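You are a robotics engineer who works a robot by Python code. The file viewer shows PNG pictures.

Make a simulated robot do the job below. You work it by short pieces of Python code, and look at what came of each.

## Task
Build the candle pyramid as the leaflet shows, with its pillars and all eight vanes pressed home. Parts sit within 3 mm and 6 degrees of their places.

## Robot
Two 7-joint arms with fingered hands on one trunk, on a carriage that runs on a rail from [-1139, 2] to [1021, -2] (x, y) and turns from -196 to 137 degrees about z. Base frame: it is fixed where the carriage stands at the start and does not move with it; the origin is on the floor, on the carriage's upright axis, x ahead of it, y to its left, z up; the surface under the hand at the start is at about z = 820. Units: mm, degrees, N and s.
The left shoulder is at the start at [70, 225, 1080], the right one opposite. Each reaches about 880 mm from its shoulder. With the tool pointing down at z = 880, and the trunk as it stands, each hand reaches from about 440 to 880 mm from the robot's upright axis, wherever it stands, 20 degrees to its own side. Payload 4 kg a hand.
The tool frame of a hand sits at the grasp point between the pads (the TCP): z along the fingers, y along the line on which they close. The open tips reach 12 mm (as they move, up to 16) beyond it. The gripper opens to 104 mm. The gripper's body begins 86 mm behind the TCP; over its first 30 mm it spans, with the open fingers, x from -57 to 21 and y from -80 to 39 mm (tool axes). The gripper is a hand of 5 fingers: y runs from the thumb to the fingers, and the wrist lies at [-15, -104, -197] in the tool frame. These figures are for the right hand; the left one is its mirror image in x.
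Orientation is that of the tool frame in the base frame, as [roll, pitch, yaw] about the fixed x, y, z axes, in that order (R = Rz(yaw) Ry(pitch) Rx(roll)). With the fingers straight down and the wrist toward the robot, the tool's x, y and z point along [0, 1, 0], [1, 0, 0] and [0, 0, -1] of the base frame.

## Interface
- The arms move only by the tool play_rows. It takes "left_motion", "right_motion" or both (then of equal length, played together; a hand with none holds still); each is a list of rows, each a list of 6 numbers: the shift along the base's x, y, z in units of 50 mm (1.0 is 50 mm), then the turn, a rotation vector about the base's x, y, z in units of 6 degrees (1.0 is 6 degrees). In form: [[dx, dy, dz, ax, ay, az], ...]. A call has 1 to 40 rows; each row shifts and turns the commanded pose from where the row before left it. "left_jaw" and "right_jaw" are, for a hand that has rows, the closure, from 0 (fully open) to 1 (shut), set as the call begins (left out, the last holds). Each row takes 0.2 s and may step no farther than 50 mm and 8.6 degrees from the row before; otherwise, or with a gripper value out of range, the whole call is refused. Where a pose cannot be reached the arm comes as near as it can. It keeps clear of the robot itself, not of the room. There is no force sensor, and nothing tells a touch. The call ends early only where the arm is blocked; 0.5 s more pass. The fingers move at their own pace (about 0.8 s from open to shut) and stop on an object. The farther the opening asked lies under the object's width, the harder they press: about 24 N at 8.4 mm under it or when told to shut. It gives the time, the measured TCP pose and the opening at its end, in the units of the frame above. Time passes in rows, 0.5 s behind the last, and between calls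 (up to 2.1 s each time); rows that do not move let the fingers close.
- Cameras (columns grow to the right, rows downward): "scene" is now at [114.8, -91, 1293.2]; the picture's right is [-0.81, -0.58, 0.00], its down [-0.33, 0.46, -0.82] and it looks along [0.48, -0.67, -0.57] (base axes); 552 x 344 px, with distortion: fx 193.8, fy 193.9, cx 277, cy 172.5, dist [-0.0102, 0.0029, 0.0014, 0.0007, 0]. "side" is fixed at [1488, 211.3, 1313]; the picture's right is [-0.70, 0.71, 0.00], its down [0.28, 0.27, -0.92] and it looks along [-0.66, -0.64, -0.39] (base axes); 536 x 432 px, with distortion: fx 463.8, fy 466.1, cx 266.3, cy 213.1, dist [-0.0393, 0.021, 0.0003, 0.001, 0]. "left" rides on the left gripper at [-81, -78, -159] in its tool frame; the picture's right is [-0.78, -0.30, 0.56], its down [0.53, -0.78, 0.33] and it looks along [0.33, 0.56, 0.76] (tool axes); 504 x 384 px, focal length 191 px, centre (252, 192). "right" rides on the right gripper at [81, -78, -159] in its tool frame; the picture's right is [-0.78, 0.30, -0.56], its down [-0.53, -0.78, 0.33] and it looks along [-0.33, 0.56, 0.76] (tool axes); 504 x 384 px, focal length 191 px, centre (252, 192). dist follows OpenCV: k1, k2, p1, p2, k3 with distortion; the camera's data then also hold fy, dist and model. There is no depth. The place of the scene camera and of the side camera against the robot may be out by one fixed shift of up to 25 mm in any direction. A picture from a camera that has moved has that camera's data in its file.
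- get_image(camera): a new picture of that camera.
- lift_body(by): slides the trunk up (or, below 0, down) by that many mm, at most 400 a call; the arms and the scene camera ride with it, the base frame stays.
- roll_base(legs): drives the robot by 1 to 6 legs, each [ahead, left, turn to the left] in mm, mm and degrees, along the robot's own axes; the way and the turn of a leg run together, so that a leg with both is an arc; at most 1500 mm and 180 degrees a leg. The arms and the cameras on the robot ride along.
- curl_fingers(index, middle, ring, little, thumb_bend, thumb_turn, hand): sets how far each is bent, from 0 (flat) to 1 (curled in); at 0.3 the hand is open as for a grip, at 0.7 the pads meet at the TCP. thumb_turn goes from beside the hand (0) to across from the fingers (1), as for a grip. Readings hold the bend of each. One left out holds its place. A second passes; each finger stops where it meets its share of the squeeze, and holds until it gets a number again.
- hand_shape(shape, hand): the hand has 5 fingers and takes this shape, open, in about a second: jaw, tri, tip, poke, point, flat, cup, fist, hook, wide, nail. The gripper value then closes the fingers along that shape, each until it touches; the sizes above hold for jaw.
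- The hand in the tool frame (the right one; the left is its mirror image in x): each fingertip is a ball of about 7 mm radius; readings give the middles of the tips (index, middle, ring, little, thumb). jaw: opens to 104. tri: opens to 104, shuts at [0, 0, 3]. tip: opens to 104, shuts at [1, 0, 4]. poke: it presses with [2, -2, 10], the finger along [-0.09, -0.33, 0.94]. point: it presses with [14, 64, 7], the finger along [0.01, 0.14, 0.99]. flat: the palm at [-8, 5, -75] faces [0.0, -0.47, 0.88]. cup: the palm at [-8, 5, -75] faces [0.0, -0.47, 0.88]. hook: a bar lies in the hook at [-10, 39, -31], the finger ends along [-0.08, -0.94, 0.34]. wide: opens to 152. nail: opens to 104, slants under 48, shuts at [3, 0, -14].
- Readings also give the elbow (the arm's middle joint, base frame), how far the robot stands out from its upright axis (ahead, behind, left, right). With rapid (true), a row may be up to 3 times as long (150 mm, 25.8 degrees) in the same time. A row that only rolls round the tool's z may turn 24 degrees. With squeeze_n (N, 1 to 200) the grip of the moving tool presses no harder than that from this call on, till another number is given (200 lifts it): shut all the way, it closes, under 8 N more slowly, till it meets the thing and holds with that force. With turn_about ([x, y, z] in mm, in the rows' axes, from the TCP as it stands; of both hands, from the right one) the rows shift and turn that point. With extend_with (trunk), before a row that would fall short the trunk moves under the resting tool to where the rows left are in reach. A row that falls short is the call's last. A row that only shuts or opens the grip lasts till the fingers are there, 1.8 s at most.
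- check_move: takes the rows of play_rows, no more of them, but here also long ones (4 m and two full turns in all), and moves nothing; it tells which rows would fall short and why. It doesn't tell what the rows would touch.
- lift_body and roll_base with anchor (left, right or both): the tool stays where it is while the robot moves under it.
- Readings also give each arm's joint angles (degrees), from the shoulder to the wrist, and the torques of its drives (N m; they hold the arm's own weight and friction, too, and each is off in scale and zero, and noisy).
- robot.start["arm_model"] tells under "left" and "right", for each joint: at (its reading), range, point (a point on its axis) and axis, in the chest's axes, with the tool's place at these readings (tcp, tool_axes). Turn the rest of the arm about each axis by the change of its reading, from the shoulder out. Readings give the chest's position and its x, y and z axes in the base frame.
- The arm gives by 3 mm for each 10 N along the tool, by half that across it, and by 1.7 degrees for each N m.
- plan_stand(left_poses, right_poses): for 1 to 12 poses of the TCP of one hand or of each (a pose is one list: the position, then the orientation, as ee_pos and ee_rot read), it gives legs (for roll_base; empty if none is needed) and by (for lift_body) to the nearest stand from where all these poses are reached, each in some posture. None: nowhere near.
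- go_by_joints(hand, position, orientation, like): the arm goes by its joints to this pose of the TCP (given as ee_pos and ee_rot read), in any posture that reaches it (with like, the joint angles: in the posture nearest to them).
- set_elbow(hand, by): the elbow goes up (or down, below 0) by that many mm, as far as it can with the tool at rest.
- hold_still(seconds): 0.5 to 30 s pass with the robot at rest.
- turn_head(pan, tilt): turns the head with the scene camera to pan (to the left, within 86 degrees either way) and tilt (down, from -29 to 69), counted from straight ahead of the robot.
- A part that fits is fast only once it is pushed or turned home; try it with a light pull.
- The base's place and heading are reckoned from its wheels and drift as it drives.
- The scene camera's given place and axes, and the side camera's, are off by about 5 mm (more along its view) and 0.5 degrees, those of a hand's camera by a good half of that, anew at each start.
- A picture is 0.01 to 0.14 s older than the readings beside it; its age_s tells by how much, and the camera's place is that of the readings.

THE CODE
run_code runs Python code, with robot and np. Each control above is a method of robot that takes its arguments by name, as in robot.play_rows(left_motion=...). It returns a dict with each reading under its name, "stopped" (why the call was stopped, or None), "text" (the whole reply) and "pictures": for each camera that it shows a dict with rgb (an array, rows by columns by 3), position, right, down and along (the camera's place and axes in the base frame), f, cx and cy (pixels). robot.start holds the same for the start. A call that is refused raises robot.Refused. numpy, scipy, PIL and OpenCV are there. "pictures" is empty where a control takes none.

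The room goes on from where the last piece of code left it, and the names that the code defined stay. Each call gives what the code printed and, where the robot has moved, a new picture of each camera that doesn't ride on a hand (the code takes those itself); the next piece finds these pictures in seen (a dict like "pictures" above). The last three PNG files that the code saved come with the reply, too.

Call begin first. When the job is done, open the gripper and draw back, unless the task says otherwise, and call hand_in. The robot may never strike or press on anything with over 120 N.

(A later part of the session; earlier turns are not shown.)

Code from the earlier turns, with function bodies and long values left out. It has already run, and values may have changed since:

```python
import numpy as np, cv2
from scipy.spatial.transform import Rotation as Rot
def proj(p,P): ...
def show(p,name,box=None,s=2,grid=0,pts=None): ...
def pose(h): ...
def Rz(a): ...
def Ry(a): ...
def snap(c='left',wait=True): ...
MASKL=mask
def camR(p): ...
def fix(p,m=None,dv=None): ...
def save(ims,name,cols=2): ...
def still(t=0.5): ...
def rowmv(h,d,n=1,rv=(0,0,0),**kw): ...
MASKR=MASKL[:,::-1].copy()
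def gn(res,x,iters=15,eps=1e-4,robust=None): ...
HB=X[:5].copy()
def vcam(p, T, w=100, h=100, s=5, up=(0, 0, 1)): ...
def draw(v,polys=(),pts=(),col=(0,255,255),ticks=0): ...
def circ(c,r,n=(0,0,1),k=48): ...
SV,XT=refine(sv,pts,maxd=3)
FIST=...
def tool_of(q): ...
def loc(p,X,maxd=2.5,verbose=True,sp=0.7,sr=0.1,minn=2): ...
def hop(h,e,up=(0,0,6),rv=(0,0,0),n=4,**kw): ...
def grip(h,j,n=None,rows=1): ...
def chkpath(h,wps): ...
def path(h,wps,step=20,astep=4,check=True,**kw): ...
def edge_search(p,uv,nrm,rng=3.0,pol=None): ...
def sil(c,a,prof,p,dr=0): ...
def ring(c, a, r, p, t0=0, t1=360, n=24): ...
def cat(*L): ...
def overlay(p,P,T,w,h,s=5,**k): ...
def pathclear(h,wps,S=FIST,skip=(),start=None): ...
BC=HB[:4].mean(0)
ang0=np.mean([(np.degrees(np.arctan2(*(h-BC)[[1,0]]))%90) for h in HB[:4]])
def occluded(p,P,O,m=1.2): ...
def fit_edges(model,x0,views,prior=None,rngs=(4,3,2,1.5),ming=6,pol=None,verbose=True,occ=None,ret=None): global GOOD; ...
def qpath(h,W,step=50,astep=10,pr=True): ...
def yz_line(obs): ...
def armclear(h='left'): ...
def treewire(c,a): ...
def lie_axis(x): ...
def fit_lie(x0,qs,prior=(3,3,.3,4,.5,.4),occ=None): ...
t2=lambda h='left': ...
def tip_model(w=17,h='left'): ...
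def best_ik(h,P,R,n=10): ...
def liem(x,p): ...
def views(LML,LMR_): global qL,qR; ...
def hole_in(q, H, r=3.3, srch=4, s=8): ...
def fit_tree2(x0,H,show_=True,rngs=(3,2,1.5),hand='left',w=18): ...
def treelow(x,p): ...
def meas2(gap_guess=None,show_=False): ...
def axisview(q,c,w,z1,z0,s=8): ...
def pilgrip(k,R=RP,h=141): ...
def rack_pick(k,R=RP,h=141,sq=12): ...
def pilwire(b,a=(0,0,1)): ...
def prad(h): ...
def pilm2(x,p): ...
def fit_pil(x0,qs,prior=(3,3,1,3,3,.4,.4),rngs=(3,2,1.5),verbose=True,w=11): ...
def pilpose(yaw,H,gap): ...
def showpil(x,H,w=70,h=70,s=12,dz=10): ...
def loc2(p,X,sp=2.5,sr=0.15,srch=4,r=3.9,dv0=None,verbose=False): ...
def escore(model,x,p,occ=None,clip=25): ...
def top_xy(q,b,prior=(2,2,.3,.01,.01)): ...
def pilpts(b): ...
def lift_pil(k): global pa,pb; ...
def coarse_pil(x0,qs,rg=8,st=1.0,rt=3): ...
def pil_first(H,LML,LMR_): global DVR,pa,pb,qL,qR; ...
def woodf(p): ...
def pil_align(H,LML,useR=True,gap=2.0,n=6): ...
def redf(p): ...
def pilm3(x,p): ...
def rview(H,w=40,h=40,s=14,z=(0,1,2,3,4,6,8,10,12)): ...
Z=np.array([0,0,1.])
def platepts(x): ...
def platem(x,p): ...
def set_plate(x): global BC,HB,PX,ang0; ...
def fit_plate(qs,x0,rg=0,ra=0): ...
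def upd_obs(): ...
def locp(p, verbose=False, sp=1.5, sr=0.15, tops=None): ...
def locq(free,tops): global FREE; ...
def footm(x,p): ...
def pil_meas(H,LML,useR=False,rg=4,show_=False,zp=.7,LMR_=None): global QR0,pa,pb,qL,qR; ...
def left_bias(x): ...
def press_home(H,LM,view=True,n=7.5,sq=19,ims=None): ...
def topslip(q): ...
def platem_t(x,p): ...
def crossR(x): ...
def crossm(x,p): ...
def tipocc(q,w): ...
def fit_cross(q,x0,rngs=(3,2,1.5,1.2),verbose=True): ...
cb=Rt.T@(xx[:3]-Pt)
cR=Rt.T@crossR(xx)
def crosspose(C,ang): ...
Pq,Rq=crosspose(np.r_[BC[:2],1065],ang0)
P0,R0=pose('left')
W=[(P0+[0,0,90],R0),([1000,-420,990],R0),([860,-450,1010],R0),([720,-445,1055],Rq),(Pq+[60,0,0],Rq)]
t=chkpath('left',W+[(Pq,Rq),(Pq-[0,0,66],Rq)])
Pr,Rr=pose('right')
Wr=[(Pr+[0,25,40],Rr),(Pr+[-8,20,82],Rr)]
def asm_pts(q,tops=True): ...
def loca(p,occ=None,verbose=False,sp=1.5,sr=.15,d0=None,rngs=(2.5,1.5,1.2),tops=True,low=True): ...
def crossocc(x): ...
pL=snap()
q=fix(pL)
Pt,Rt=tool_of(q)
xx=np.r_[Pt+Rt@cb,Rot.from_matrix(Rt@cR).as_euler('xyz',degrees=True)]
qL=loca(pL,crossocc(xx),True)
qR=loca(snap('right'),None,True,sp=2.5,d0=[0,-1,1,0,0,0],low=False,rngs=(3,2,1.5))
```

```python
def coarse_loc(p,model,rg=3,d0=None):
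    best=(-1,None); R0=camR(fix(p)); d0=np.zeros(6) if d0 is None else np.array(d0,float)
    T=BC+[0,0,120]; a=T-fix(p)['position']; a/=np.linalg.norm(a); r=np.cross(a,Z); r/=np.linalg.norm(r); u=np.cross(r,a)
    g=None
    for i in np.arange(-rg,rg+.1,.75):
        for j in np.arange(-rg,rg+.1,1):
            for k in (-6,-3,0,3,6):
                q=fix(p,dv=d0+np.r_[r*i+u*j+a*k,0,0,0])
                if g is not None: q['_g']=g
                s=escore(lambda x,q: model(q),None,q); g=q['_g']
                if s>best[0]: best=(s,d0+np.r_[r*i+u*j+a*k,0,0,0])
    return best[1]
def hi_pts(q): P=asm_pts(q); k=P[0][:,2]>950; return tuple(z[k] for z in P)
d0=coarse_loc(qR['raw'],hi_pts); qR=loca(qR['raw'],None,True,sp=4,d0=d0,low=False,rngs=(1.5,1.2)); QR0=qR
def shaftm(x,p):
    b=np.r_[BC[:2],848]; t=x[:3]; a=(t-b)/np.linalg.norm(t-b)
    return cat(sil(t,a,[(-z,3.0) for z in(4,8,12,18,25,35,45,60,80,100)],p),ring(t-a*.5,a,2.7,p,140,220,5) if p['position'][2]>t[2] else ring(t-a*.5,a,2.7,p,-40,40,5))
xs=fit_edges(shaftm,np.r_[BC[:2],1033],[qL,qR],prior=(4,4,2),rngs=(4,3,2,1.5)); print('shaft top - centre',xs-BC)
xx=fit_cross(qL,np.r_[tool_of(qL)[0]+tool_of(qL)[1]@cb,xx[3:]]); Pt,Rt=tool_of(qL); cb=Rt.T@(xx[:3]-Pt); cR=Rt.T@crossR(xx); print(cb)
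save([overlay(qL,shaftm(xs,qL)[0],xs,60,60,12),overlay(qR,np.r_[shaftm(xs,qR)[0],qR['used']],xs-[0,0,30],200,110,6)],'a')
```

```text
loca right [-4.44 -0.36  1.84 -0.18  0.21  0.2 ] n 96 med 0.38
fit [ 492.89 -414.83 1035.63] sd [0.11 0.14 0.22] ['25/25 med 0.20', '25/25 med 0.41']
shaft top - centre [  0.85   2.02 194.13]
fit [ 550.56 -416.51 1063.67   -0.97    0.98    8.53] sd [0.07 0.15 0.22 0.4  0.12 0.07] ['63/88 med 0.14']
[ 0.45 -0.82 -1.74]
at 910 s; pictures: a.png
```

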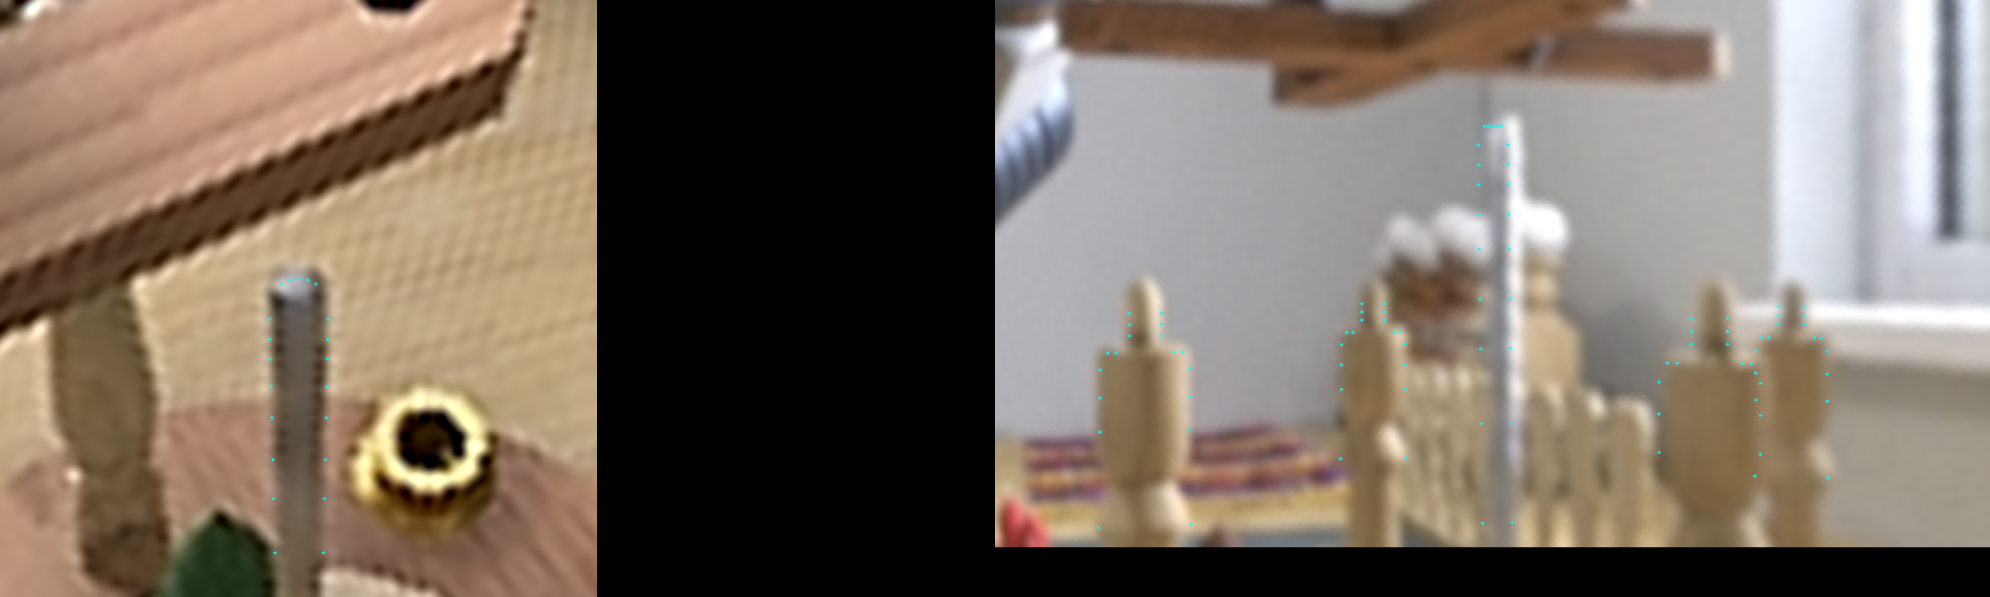

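```python
import inspect
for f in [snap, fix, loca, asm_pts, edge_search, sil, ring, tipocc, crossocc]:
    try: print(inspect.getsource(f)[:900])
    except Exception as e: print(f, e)
pl=snap('left'); pr=snap('right')
save([show(pl,None,s=1.9),show(pr,None,s=1.9)],'a')
```

```text
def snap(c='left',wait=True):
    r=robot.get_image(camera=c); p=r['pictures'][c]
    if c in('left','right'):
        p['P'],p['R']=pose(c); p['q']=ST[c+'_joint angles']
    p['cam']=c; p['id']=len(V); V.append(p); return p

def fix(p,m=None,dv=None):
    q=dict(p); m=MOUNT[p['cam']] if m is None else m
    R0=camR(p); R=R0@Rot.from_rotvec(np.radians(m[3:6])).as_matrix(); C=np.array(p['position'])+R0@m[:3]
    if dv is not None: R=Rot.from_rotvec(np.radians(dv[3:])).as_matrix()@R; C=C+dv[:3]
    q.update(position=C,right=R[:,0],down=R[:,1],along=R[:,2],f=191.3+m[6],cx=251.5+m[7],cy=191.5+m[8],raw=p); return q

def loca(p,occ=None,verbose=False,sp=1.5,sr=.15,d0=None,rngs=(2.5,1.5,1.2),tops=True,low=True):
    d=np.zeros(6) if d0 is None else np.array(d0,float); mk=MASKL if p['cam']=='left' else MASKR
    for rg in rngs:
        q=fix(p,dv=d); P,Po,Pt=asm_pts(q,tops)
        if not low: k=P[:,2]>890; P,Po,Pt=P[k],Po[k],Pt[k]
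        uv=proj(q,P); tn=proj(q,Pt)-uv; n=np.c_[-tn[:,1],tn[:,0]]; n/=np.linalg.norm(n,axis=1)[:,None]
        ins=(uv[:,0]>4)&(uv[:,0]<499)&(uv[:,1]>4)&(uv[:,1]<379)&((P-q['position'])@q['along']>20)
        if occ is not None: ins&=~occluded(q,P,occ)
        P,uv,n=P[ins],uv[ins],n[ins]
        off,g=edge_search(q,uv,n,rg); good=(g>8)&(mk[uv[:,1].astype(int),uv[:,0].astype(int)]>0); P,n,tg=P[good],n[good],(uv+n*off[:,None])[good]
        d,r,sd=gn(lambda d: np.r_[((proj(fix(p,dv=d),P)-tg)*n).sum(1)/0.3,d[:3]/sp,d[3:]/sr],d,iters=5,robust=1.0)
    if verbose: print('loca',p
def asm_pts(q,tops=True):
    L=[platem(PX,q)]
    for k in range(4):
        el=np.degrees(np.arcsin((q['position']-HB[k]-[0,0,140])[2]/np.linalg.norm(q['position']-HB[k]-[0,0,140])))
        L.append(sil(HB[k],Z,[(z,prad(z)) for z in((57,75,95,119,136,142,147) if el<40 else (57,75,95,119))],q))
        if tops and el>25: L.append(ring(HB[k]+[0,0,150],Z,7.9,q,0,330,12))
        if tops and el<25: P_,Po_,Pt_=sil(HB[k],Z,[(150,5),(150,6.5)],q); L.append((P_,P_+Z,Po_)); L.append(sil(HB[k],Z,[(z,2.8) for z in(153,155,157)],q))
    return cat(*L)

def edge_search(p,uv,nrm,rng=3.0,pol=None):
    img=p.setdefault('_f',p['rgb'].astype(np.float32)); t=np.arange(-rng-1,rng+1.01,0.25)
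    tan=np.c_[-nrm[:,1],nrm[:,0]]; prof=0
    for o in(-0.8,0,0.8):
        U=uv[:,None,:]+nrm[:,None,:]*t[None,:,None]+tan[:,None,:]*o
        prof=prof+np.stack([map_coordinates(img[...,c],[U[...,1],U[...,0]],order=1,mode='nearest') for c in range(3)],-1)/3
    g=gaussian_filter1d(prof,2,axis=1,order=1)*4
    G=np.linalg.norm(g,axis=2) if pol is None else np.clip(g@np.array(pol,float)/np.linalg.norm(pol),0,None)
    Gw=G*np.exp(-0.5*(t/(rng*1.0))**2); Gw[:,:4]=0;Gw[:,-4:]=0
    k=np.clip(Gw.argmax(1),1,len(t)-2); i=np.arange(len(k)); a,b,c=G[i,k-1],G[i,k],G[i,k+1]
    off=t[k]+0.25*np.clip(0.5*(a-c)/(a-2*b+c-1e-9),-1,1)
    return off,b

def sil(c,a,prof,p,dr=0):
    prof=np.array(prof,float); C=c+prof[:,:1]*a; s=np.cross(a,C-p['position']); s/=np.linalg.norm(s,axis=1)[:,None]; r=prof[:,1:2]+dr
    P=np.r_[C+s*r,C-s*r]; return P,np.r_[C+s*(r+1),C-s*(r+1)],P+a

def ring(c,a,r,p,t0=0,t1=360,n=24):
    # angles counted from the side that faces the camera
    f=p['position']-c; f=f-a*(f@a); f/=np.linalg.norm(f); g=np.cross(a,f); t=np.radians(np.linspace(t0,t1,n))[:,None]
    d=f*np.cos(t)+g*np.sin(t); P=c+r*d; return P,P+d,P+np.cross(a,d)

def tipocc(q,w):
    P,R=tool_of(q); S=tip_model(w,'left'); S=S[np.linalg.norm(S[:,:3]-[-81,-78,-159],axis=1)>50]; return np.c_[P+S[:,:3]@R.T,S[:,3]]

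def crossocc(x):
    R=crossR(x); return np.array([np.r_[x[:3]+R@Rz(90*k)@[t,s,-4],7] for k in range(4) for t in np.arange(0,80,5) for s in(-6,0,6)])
at 910 s; pictures: a.png
```

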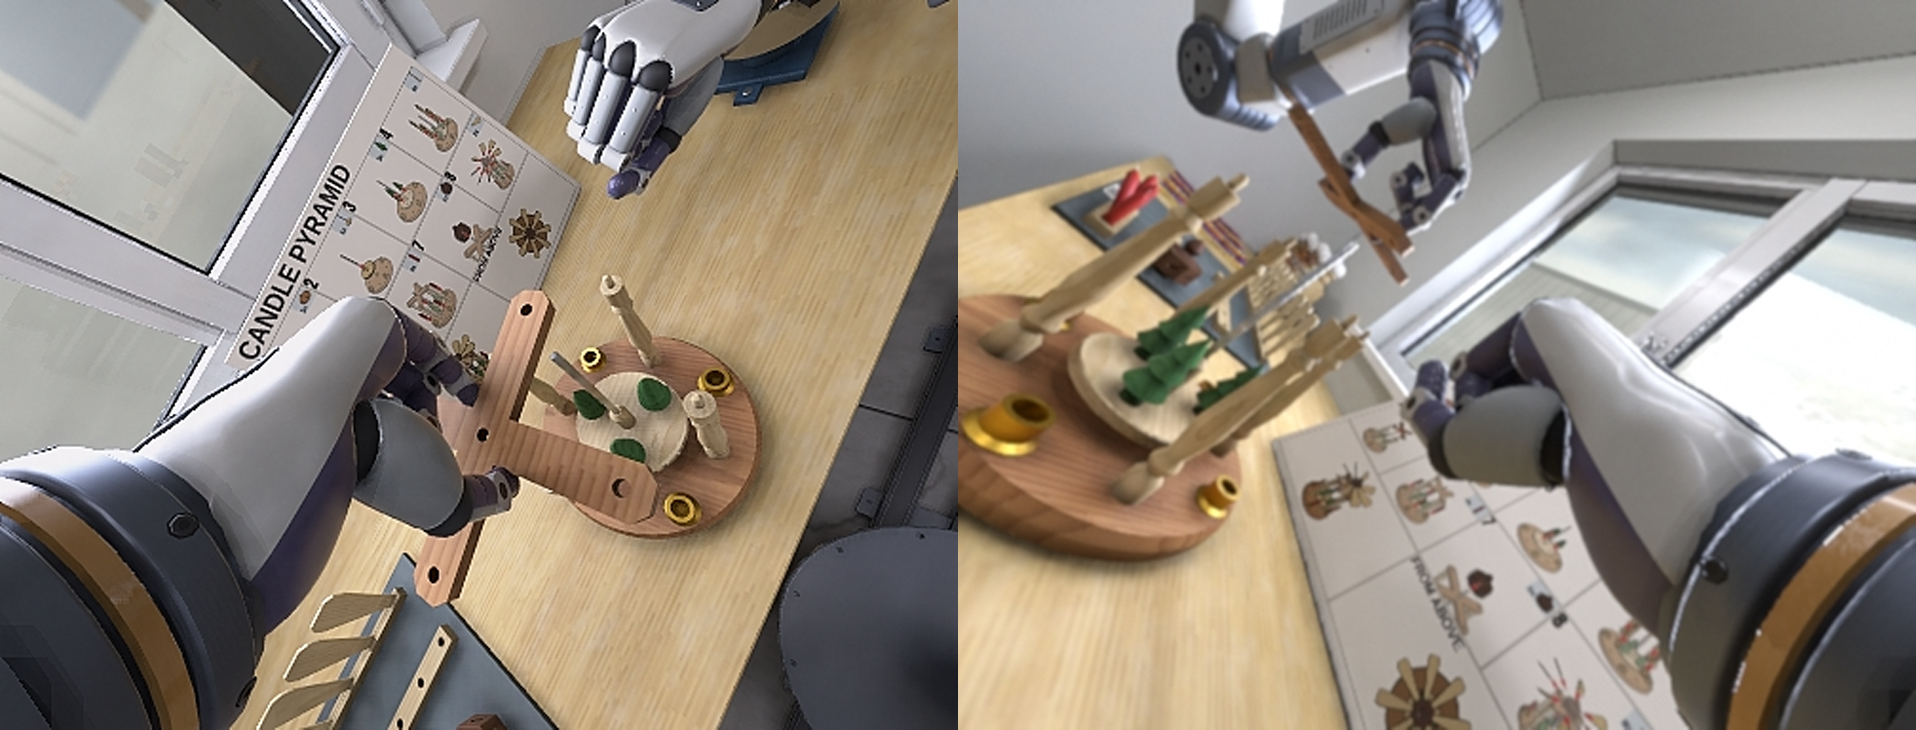

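```python
ql=loca(pl,occ=np.r_[crossocc(xx),tipocc(fix(pl),27)],verbose=True,sp=3)
print(ql['position'],QR0['position'],BC,ang0)
qr=dict(QR0); qr['rgb']=pr['rgb']; qr.pop('_f',None)
T=np.r_[BC[:2],1036]
ims=[]
for q in (ql,qr):
    v=vcam(q,T-[0,0,15],70,70,12)
    polys=[circ(T,3) if False else np.array([T+3*np.array([np.cos(t),np.sin(t),0]) for t in np.linspace(0,6.3,30)])]
    P,_,_=sil(T,Z,[(-z,3) for z in (0,60)],q)
    polys+= [P[:2],P[2:]]
    ims.append(draw(v,polys)); ims.append(v['rgb'])
save(ims,'a')
```

```text
loca left [-2.22  0.19 -0.29 -0.01 -0.12  0.1 ] n 101 med 0.10
[ 531.77 -304.75 1220.24] [ 219.26 -325.79 1004.83] [ 492.03 -416.84  841.5 ] 8.113343880043288
at 910 s; pictures: a.png
```

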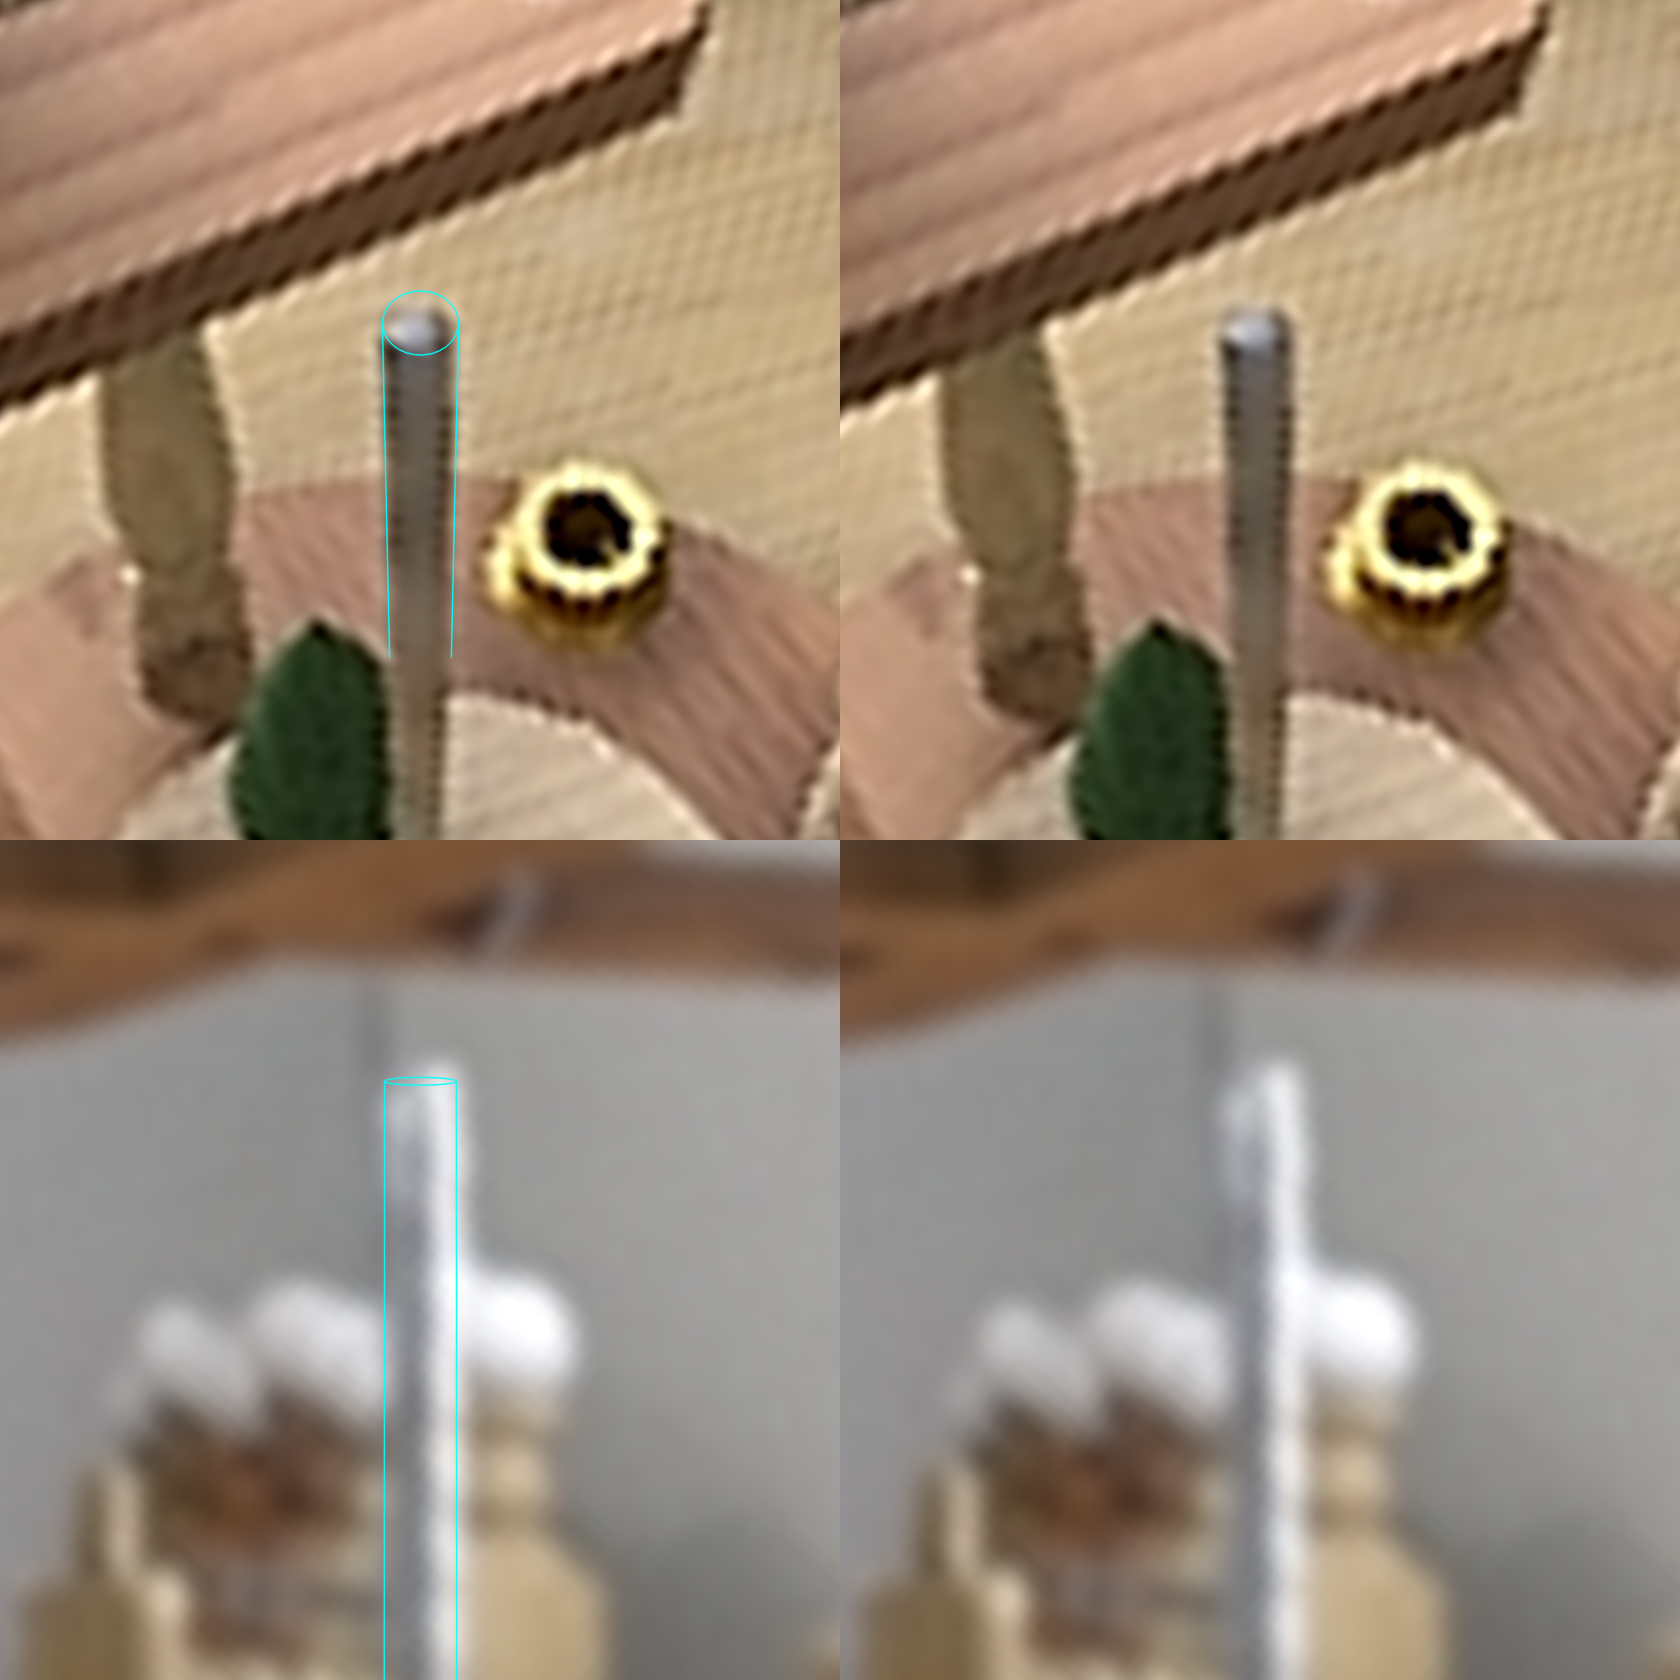

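```python
x1=fit_cross(ql,xx)
Pc,Rc=tool_of(ql); cb2=Rc.T@(x1[:3]-Pc); print(cb2,cb)
P,R=pose('left'); off=P-Pc; print('reading - located',off, np.degrees(Rot.from_matrix(R@Rc.T).as_rotvec()))
Pt,Rt=crosspose(np.r_[BC[:2],1061],ang0)
r=path('left',[(Pt+off,Rt)],step=10,astep=2)
still(0.5)
def meas_cross(x0=None,verbose=True,d0=None):
    global ql,xx,pl
    pl=snap('left'); q0=fix(pl,dv=ql['dv'] if d0 is None else d0); Pc,Rc=tool_of(q0)
    x0=np.r_[Pc+Rc@cb,Rot.from_matrix(Rc@cR).as_euler('xyz',degrees=True)]
    ql=loca(pl,occ=np.r_[crossocc(x0),tipocc(q0,27)],verbose=verbose,sp=3,d0=q0.get('dv',ql['dv']))
    Pc,Rc=tool_of(ql); x0=np.r_[Pc+Rc@cb,Rot.from_matrix(Rc@cR).as_euler('xyz',degrees=True)]
    xx=fit_cross(ql,x0,verbose=verbose); print('cross rel',xx[:2]-BC[:2],'z',xx[2],'tilt',xx[3:5],'yaw err',xx[5]-ang0,'in hand',Rc.T@(xx[:3]-Pc))
    return xx
meas_cross()
pr=snap('right'); qr=dict(QR0); qr['rgb']=pr['rgb']; qr.pop('_f',None)
save([overlay(ql,np.r_[crossm(xx,ql)[0],ql['used']],np.r_[BC[:2],1020],230,230,4),vcam(qr,np.r_[BC[:2],1020],200,200,4.6)['rgb']],'a')
```

```text
fit [ 550.61 -416.47 1063.81   -0.96    1.01    8.51] sd [0.07 0.15 0.22 0.4  0.12 0.07] ['63/88 med 0.15']
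[ 0.42 -0.81 -1.77] [ 0.45 -0.82 -1.74]
reading - located [ 1.72 -1.19  0.75] [-0.01  0.08 -0.14]
left at [ 489.9 -416.3 1058.9] err [-3.01  2.13 -1.1 ] q [49.9, 7.0, -66.4, 116.9, 27.4, -96.8, 45.9] elbow [844.7, -334.0, 1107.9] tips [[0.1, 22.2, 3.7], [8.7, -1.3, -58.7], [0.4, -27.3, 3.1]]
loca left [-0.79  0.78 -1.2   0.02 -0.02  0.1 ] n 119 med 0.22
fit [ 489.99 -415.04 1060.42   -0.23   -0.25    8.55] sd [0.08 0.15 0.22 0.39 0.12 0.07] ['64/88 med 0.15']
cross rel [-2.04  1.8 ] z 1060.4156259656804 tilt [-0.23 -0.25] yaw err 0.437474005329193 in hand [ 0.48 -0.79 -1.67]
at 912 s; pictures: scene, side, a.png
```

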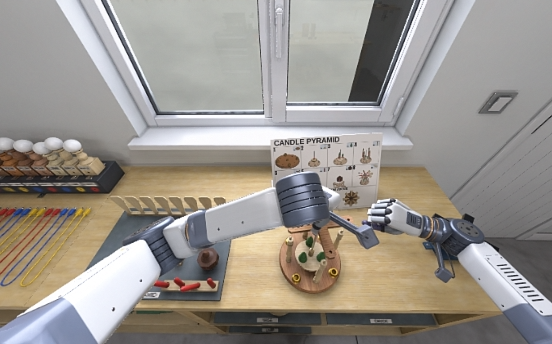

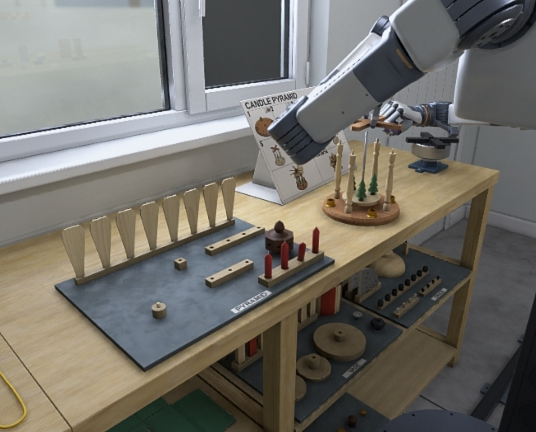

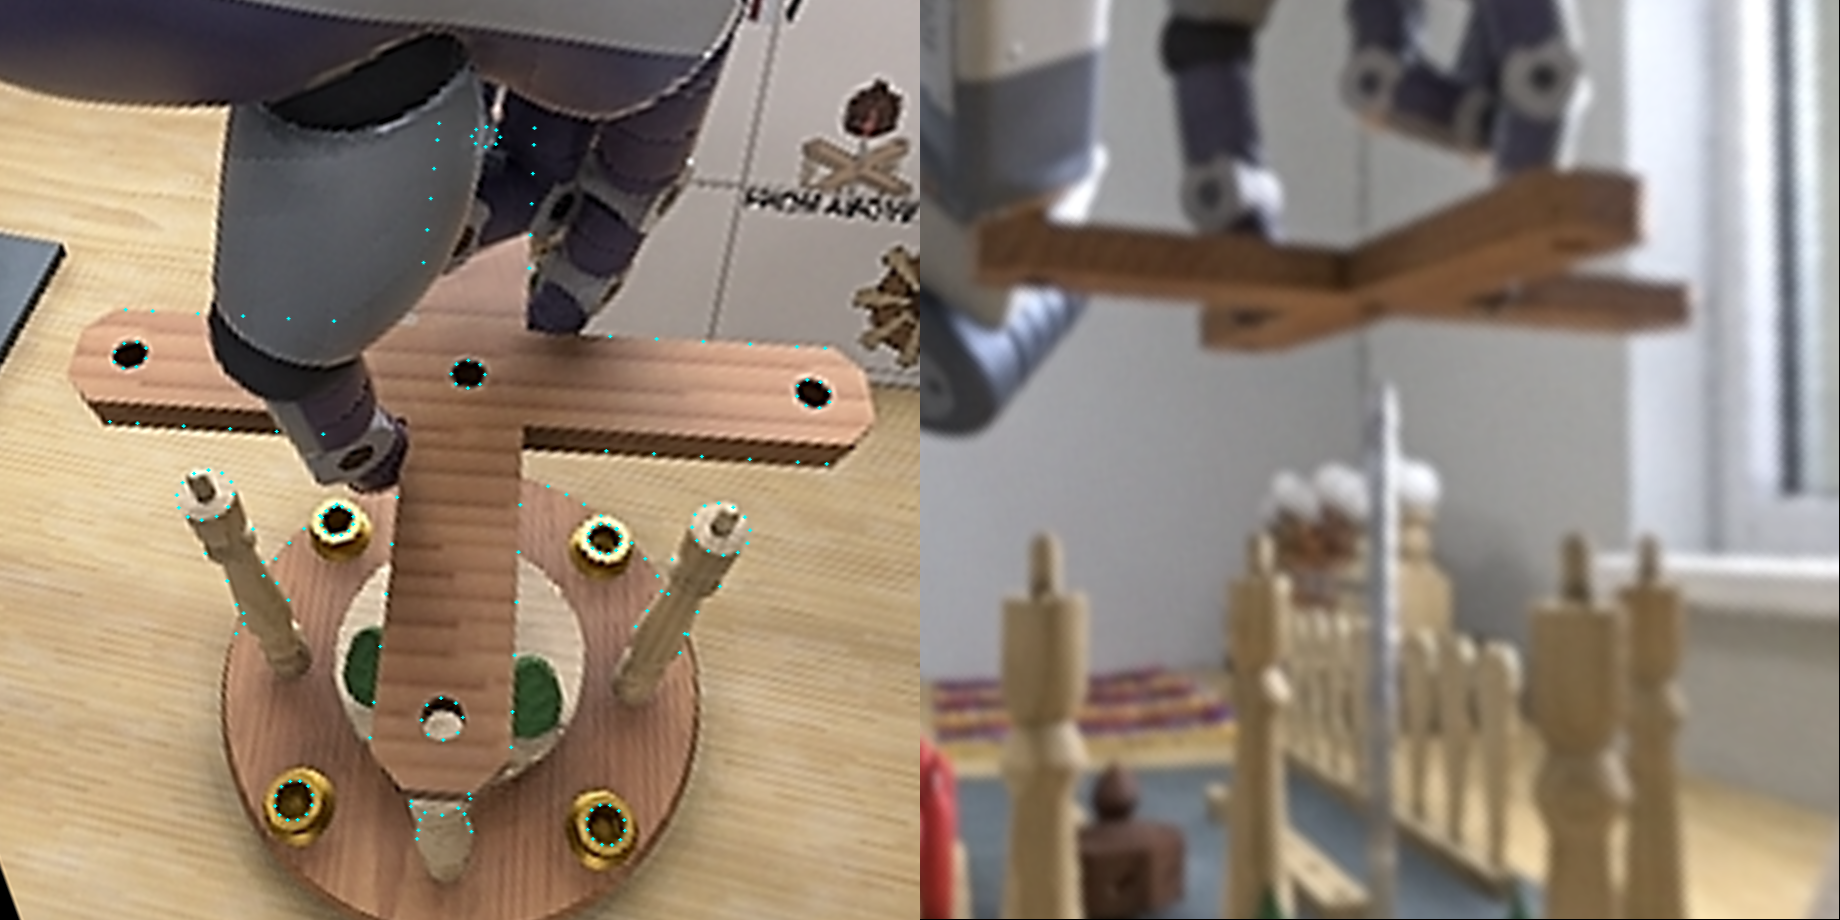

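```python
rowmv('left',[2.0,-1.8,-11],n=4,rv=(0.2,0.2,-0.4)); still(0.5)
meas_cross()
def rq():
    pr=snap('right'); qr=dict(QR0); qr['rgb']=pr['rgb']; qr.pop('_f',None); return qr
qr=rq()
def cross_bottom_polys(x):
    R=crossR(x); c=x[:3]-8*R[:,2]; t=np.linspace(0,6.3,24)[:,None]; L=[c+3.55*(np.cos(t)*R[:,0]+np.sin(t)*R[:,1])]
    for k in range(4):
        e=R@Rz(90*k)@[1,0,0]; f=np.cross(R[:,2],e)
        L.append(c+72*e+3.55*(np.cos(t)*e+np.sin(t)*f)); L.append(np.array([c+12*e+12*f,c+77*e+12*f,c+84*e+5*f,c+84*e-5*f,c+77*e-12*f,c+12*e-12*f]))
    return L
v=vcam(qr,np.r_[BC[:2],1020],200,100,9)
save([draw(v,cross_bottom_polys(xx)+[np.array([np.r_[BC[:2],1037],np.r_[BC[:2],960]])]+[np.array([HB[k]+[0,0,150],HB[k]+[0,0,162]]) for k in range(4)]),v['rgb']],'a',cols=1)
```

```text
loca left [-1.05 -0.43 -0.92  0.15  0.1   0.11] n 112 med 0.19
fit [ 493.09 -418.96 1049.29    0.75   -0.27    8.05] sd [0.08 0.14 0.22 0.37 0.12 0.07] ['64/88 med 0.12']
cross rel [ 1.06 -2.12] z 1049.2918801883943 tilt [ 0.75 -0.27] yaw err -0.06178250516998318 in hand [ 0.41 -0.81 -1.74]
at 913 s; pictures: scene, side, a.png
```

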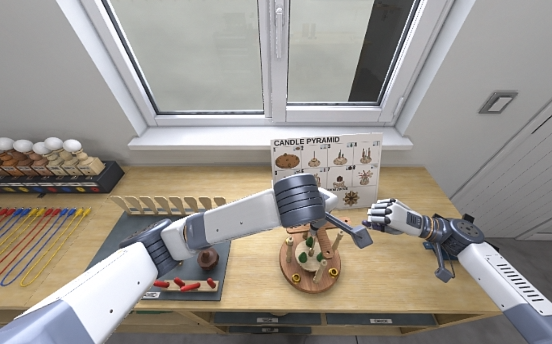

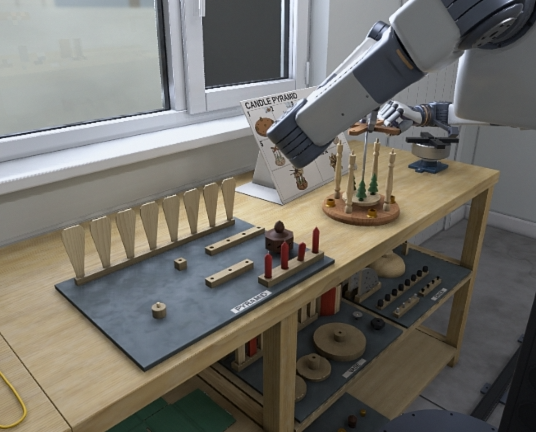

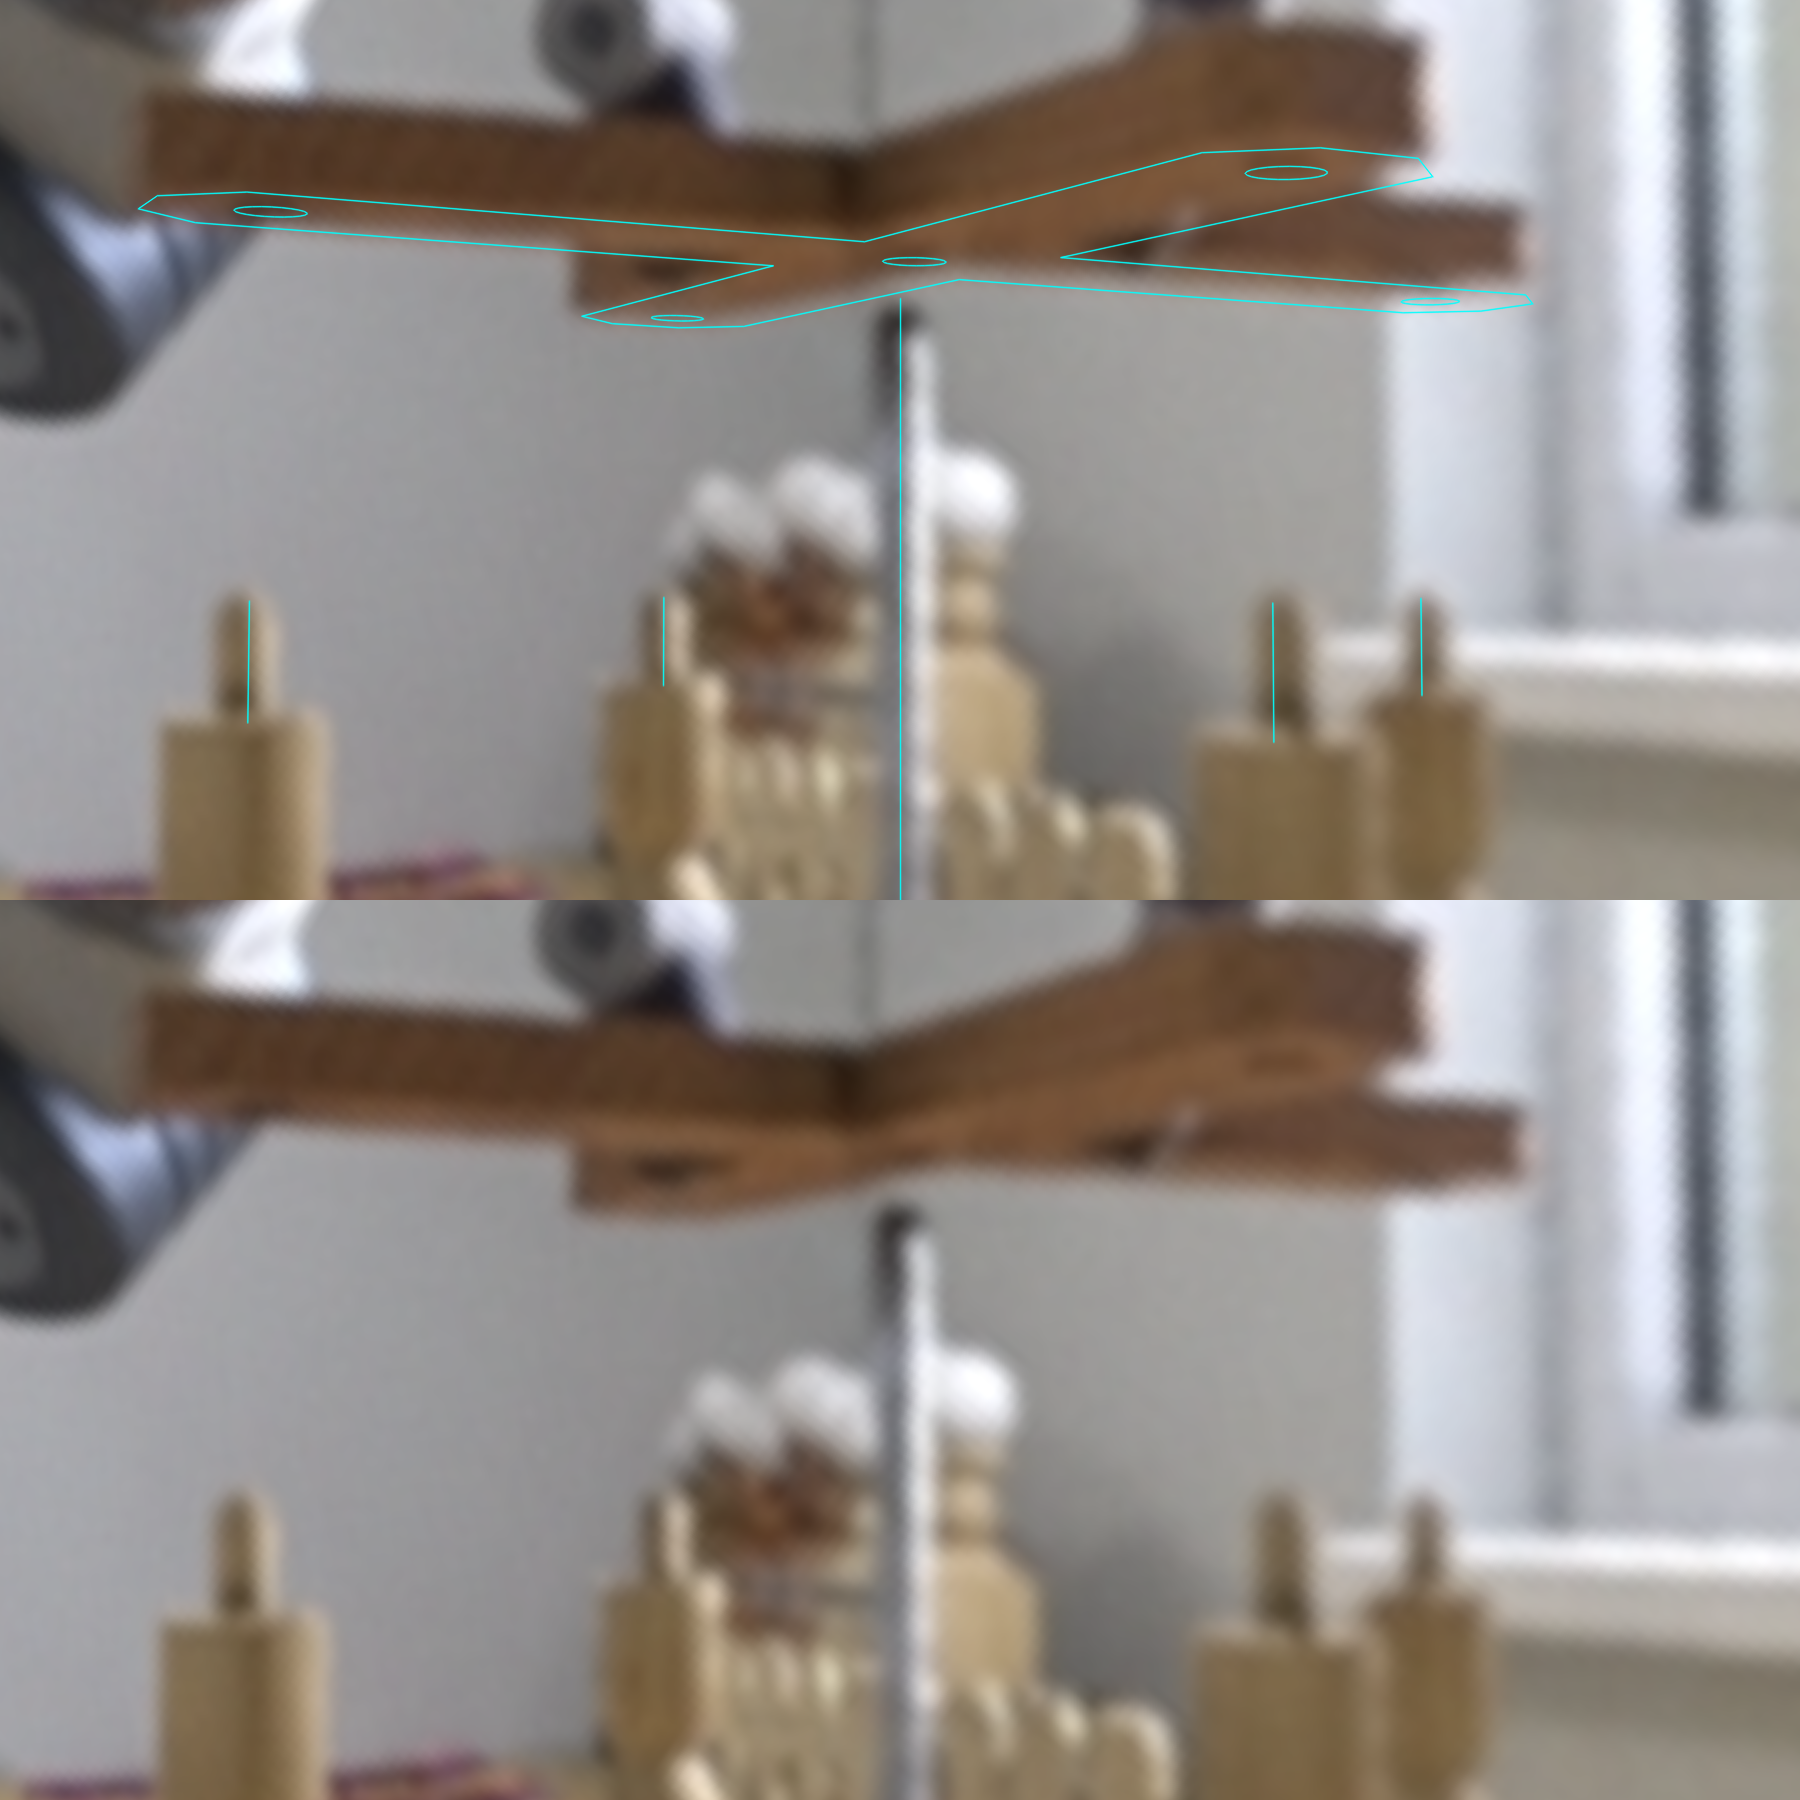

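```python
def crossm_side(x,p):
    # silhouette edges seen from the side / below
    R=crossR(x); c=x[:3]; n=R[:,2]; L=[]
    V_=[]
    for k in range(4):
        e=R@Rz(90*k)@[1,0,0]; f=np.cross(n,e)
        V_+= [(c+77*e+12*f,k),(c+84*e+5*f,k),(c+84*e-5*f,k),(c+77*e-12*f,k)]
        for sg in(1,-1):
            vis=(p['position']-(c+50*e+12*sg*f))@f*sg>0
            P=np.array([c+e*t+f*12*sg for t in(35,45,55,65,73)])
            if vis: L.append((P,P+n,P+e))
            else: P=P-8*n; L.append((P,P-n,P+e))
    return cat(*L)
hop('left',[-1.0,0.3,-4.5],rv=(-0.5,0.2,0)); still(0.5)
meas_cross(); qr=rq()
v=vcam(qr,np.r_[BC[:2],1020],200,100,9)
save([draw(v,cross_bottom_polys(xx)+[np.array([np.r_[BC[:2],1037],np.r_[BC[:2],960]])]+[np.array([HB[k]+[0,0,150],HB[k]+[0,0,162]]) for k in range(4)]),overlay(ql,np.r_[crossm(xx,ql)[0],ql['used']],np.r_[BC[:2],1010]+[0,15,0],220,120,8)],'a',cols=1)
```

```text
loca left [-0.66  0.21 -0.33  0.02  0.07  0.06] n 113 med 0.24
fit [ 492.75 -418.07 1044.55    0.11    0.21    8.01] sd [0.07 0.15 0.22 0.38 0.12 0.07] ['64/88 med 0.14']
cross rel [ 0.71 -1.23] z 1044.5539526501868 tilt [0.11 0.21] yaw err -0.10296682533977375 in hand [ 0.42 -0.78 -1.71]
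at 916 s; pictures: scene, side, a.png
```

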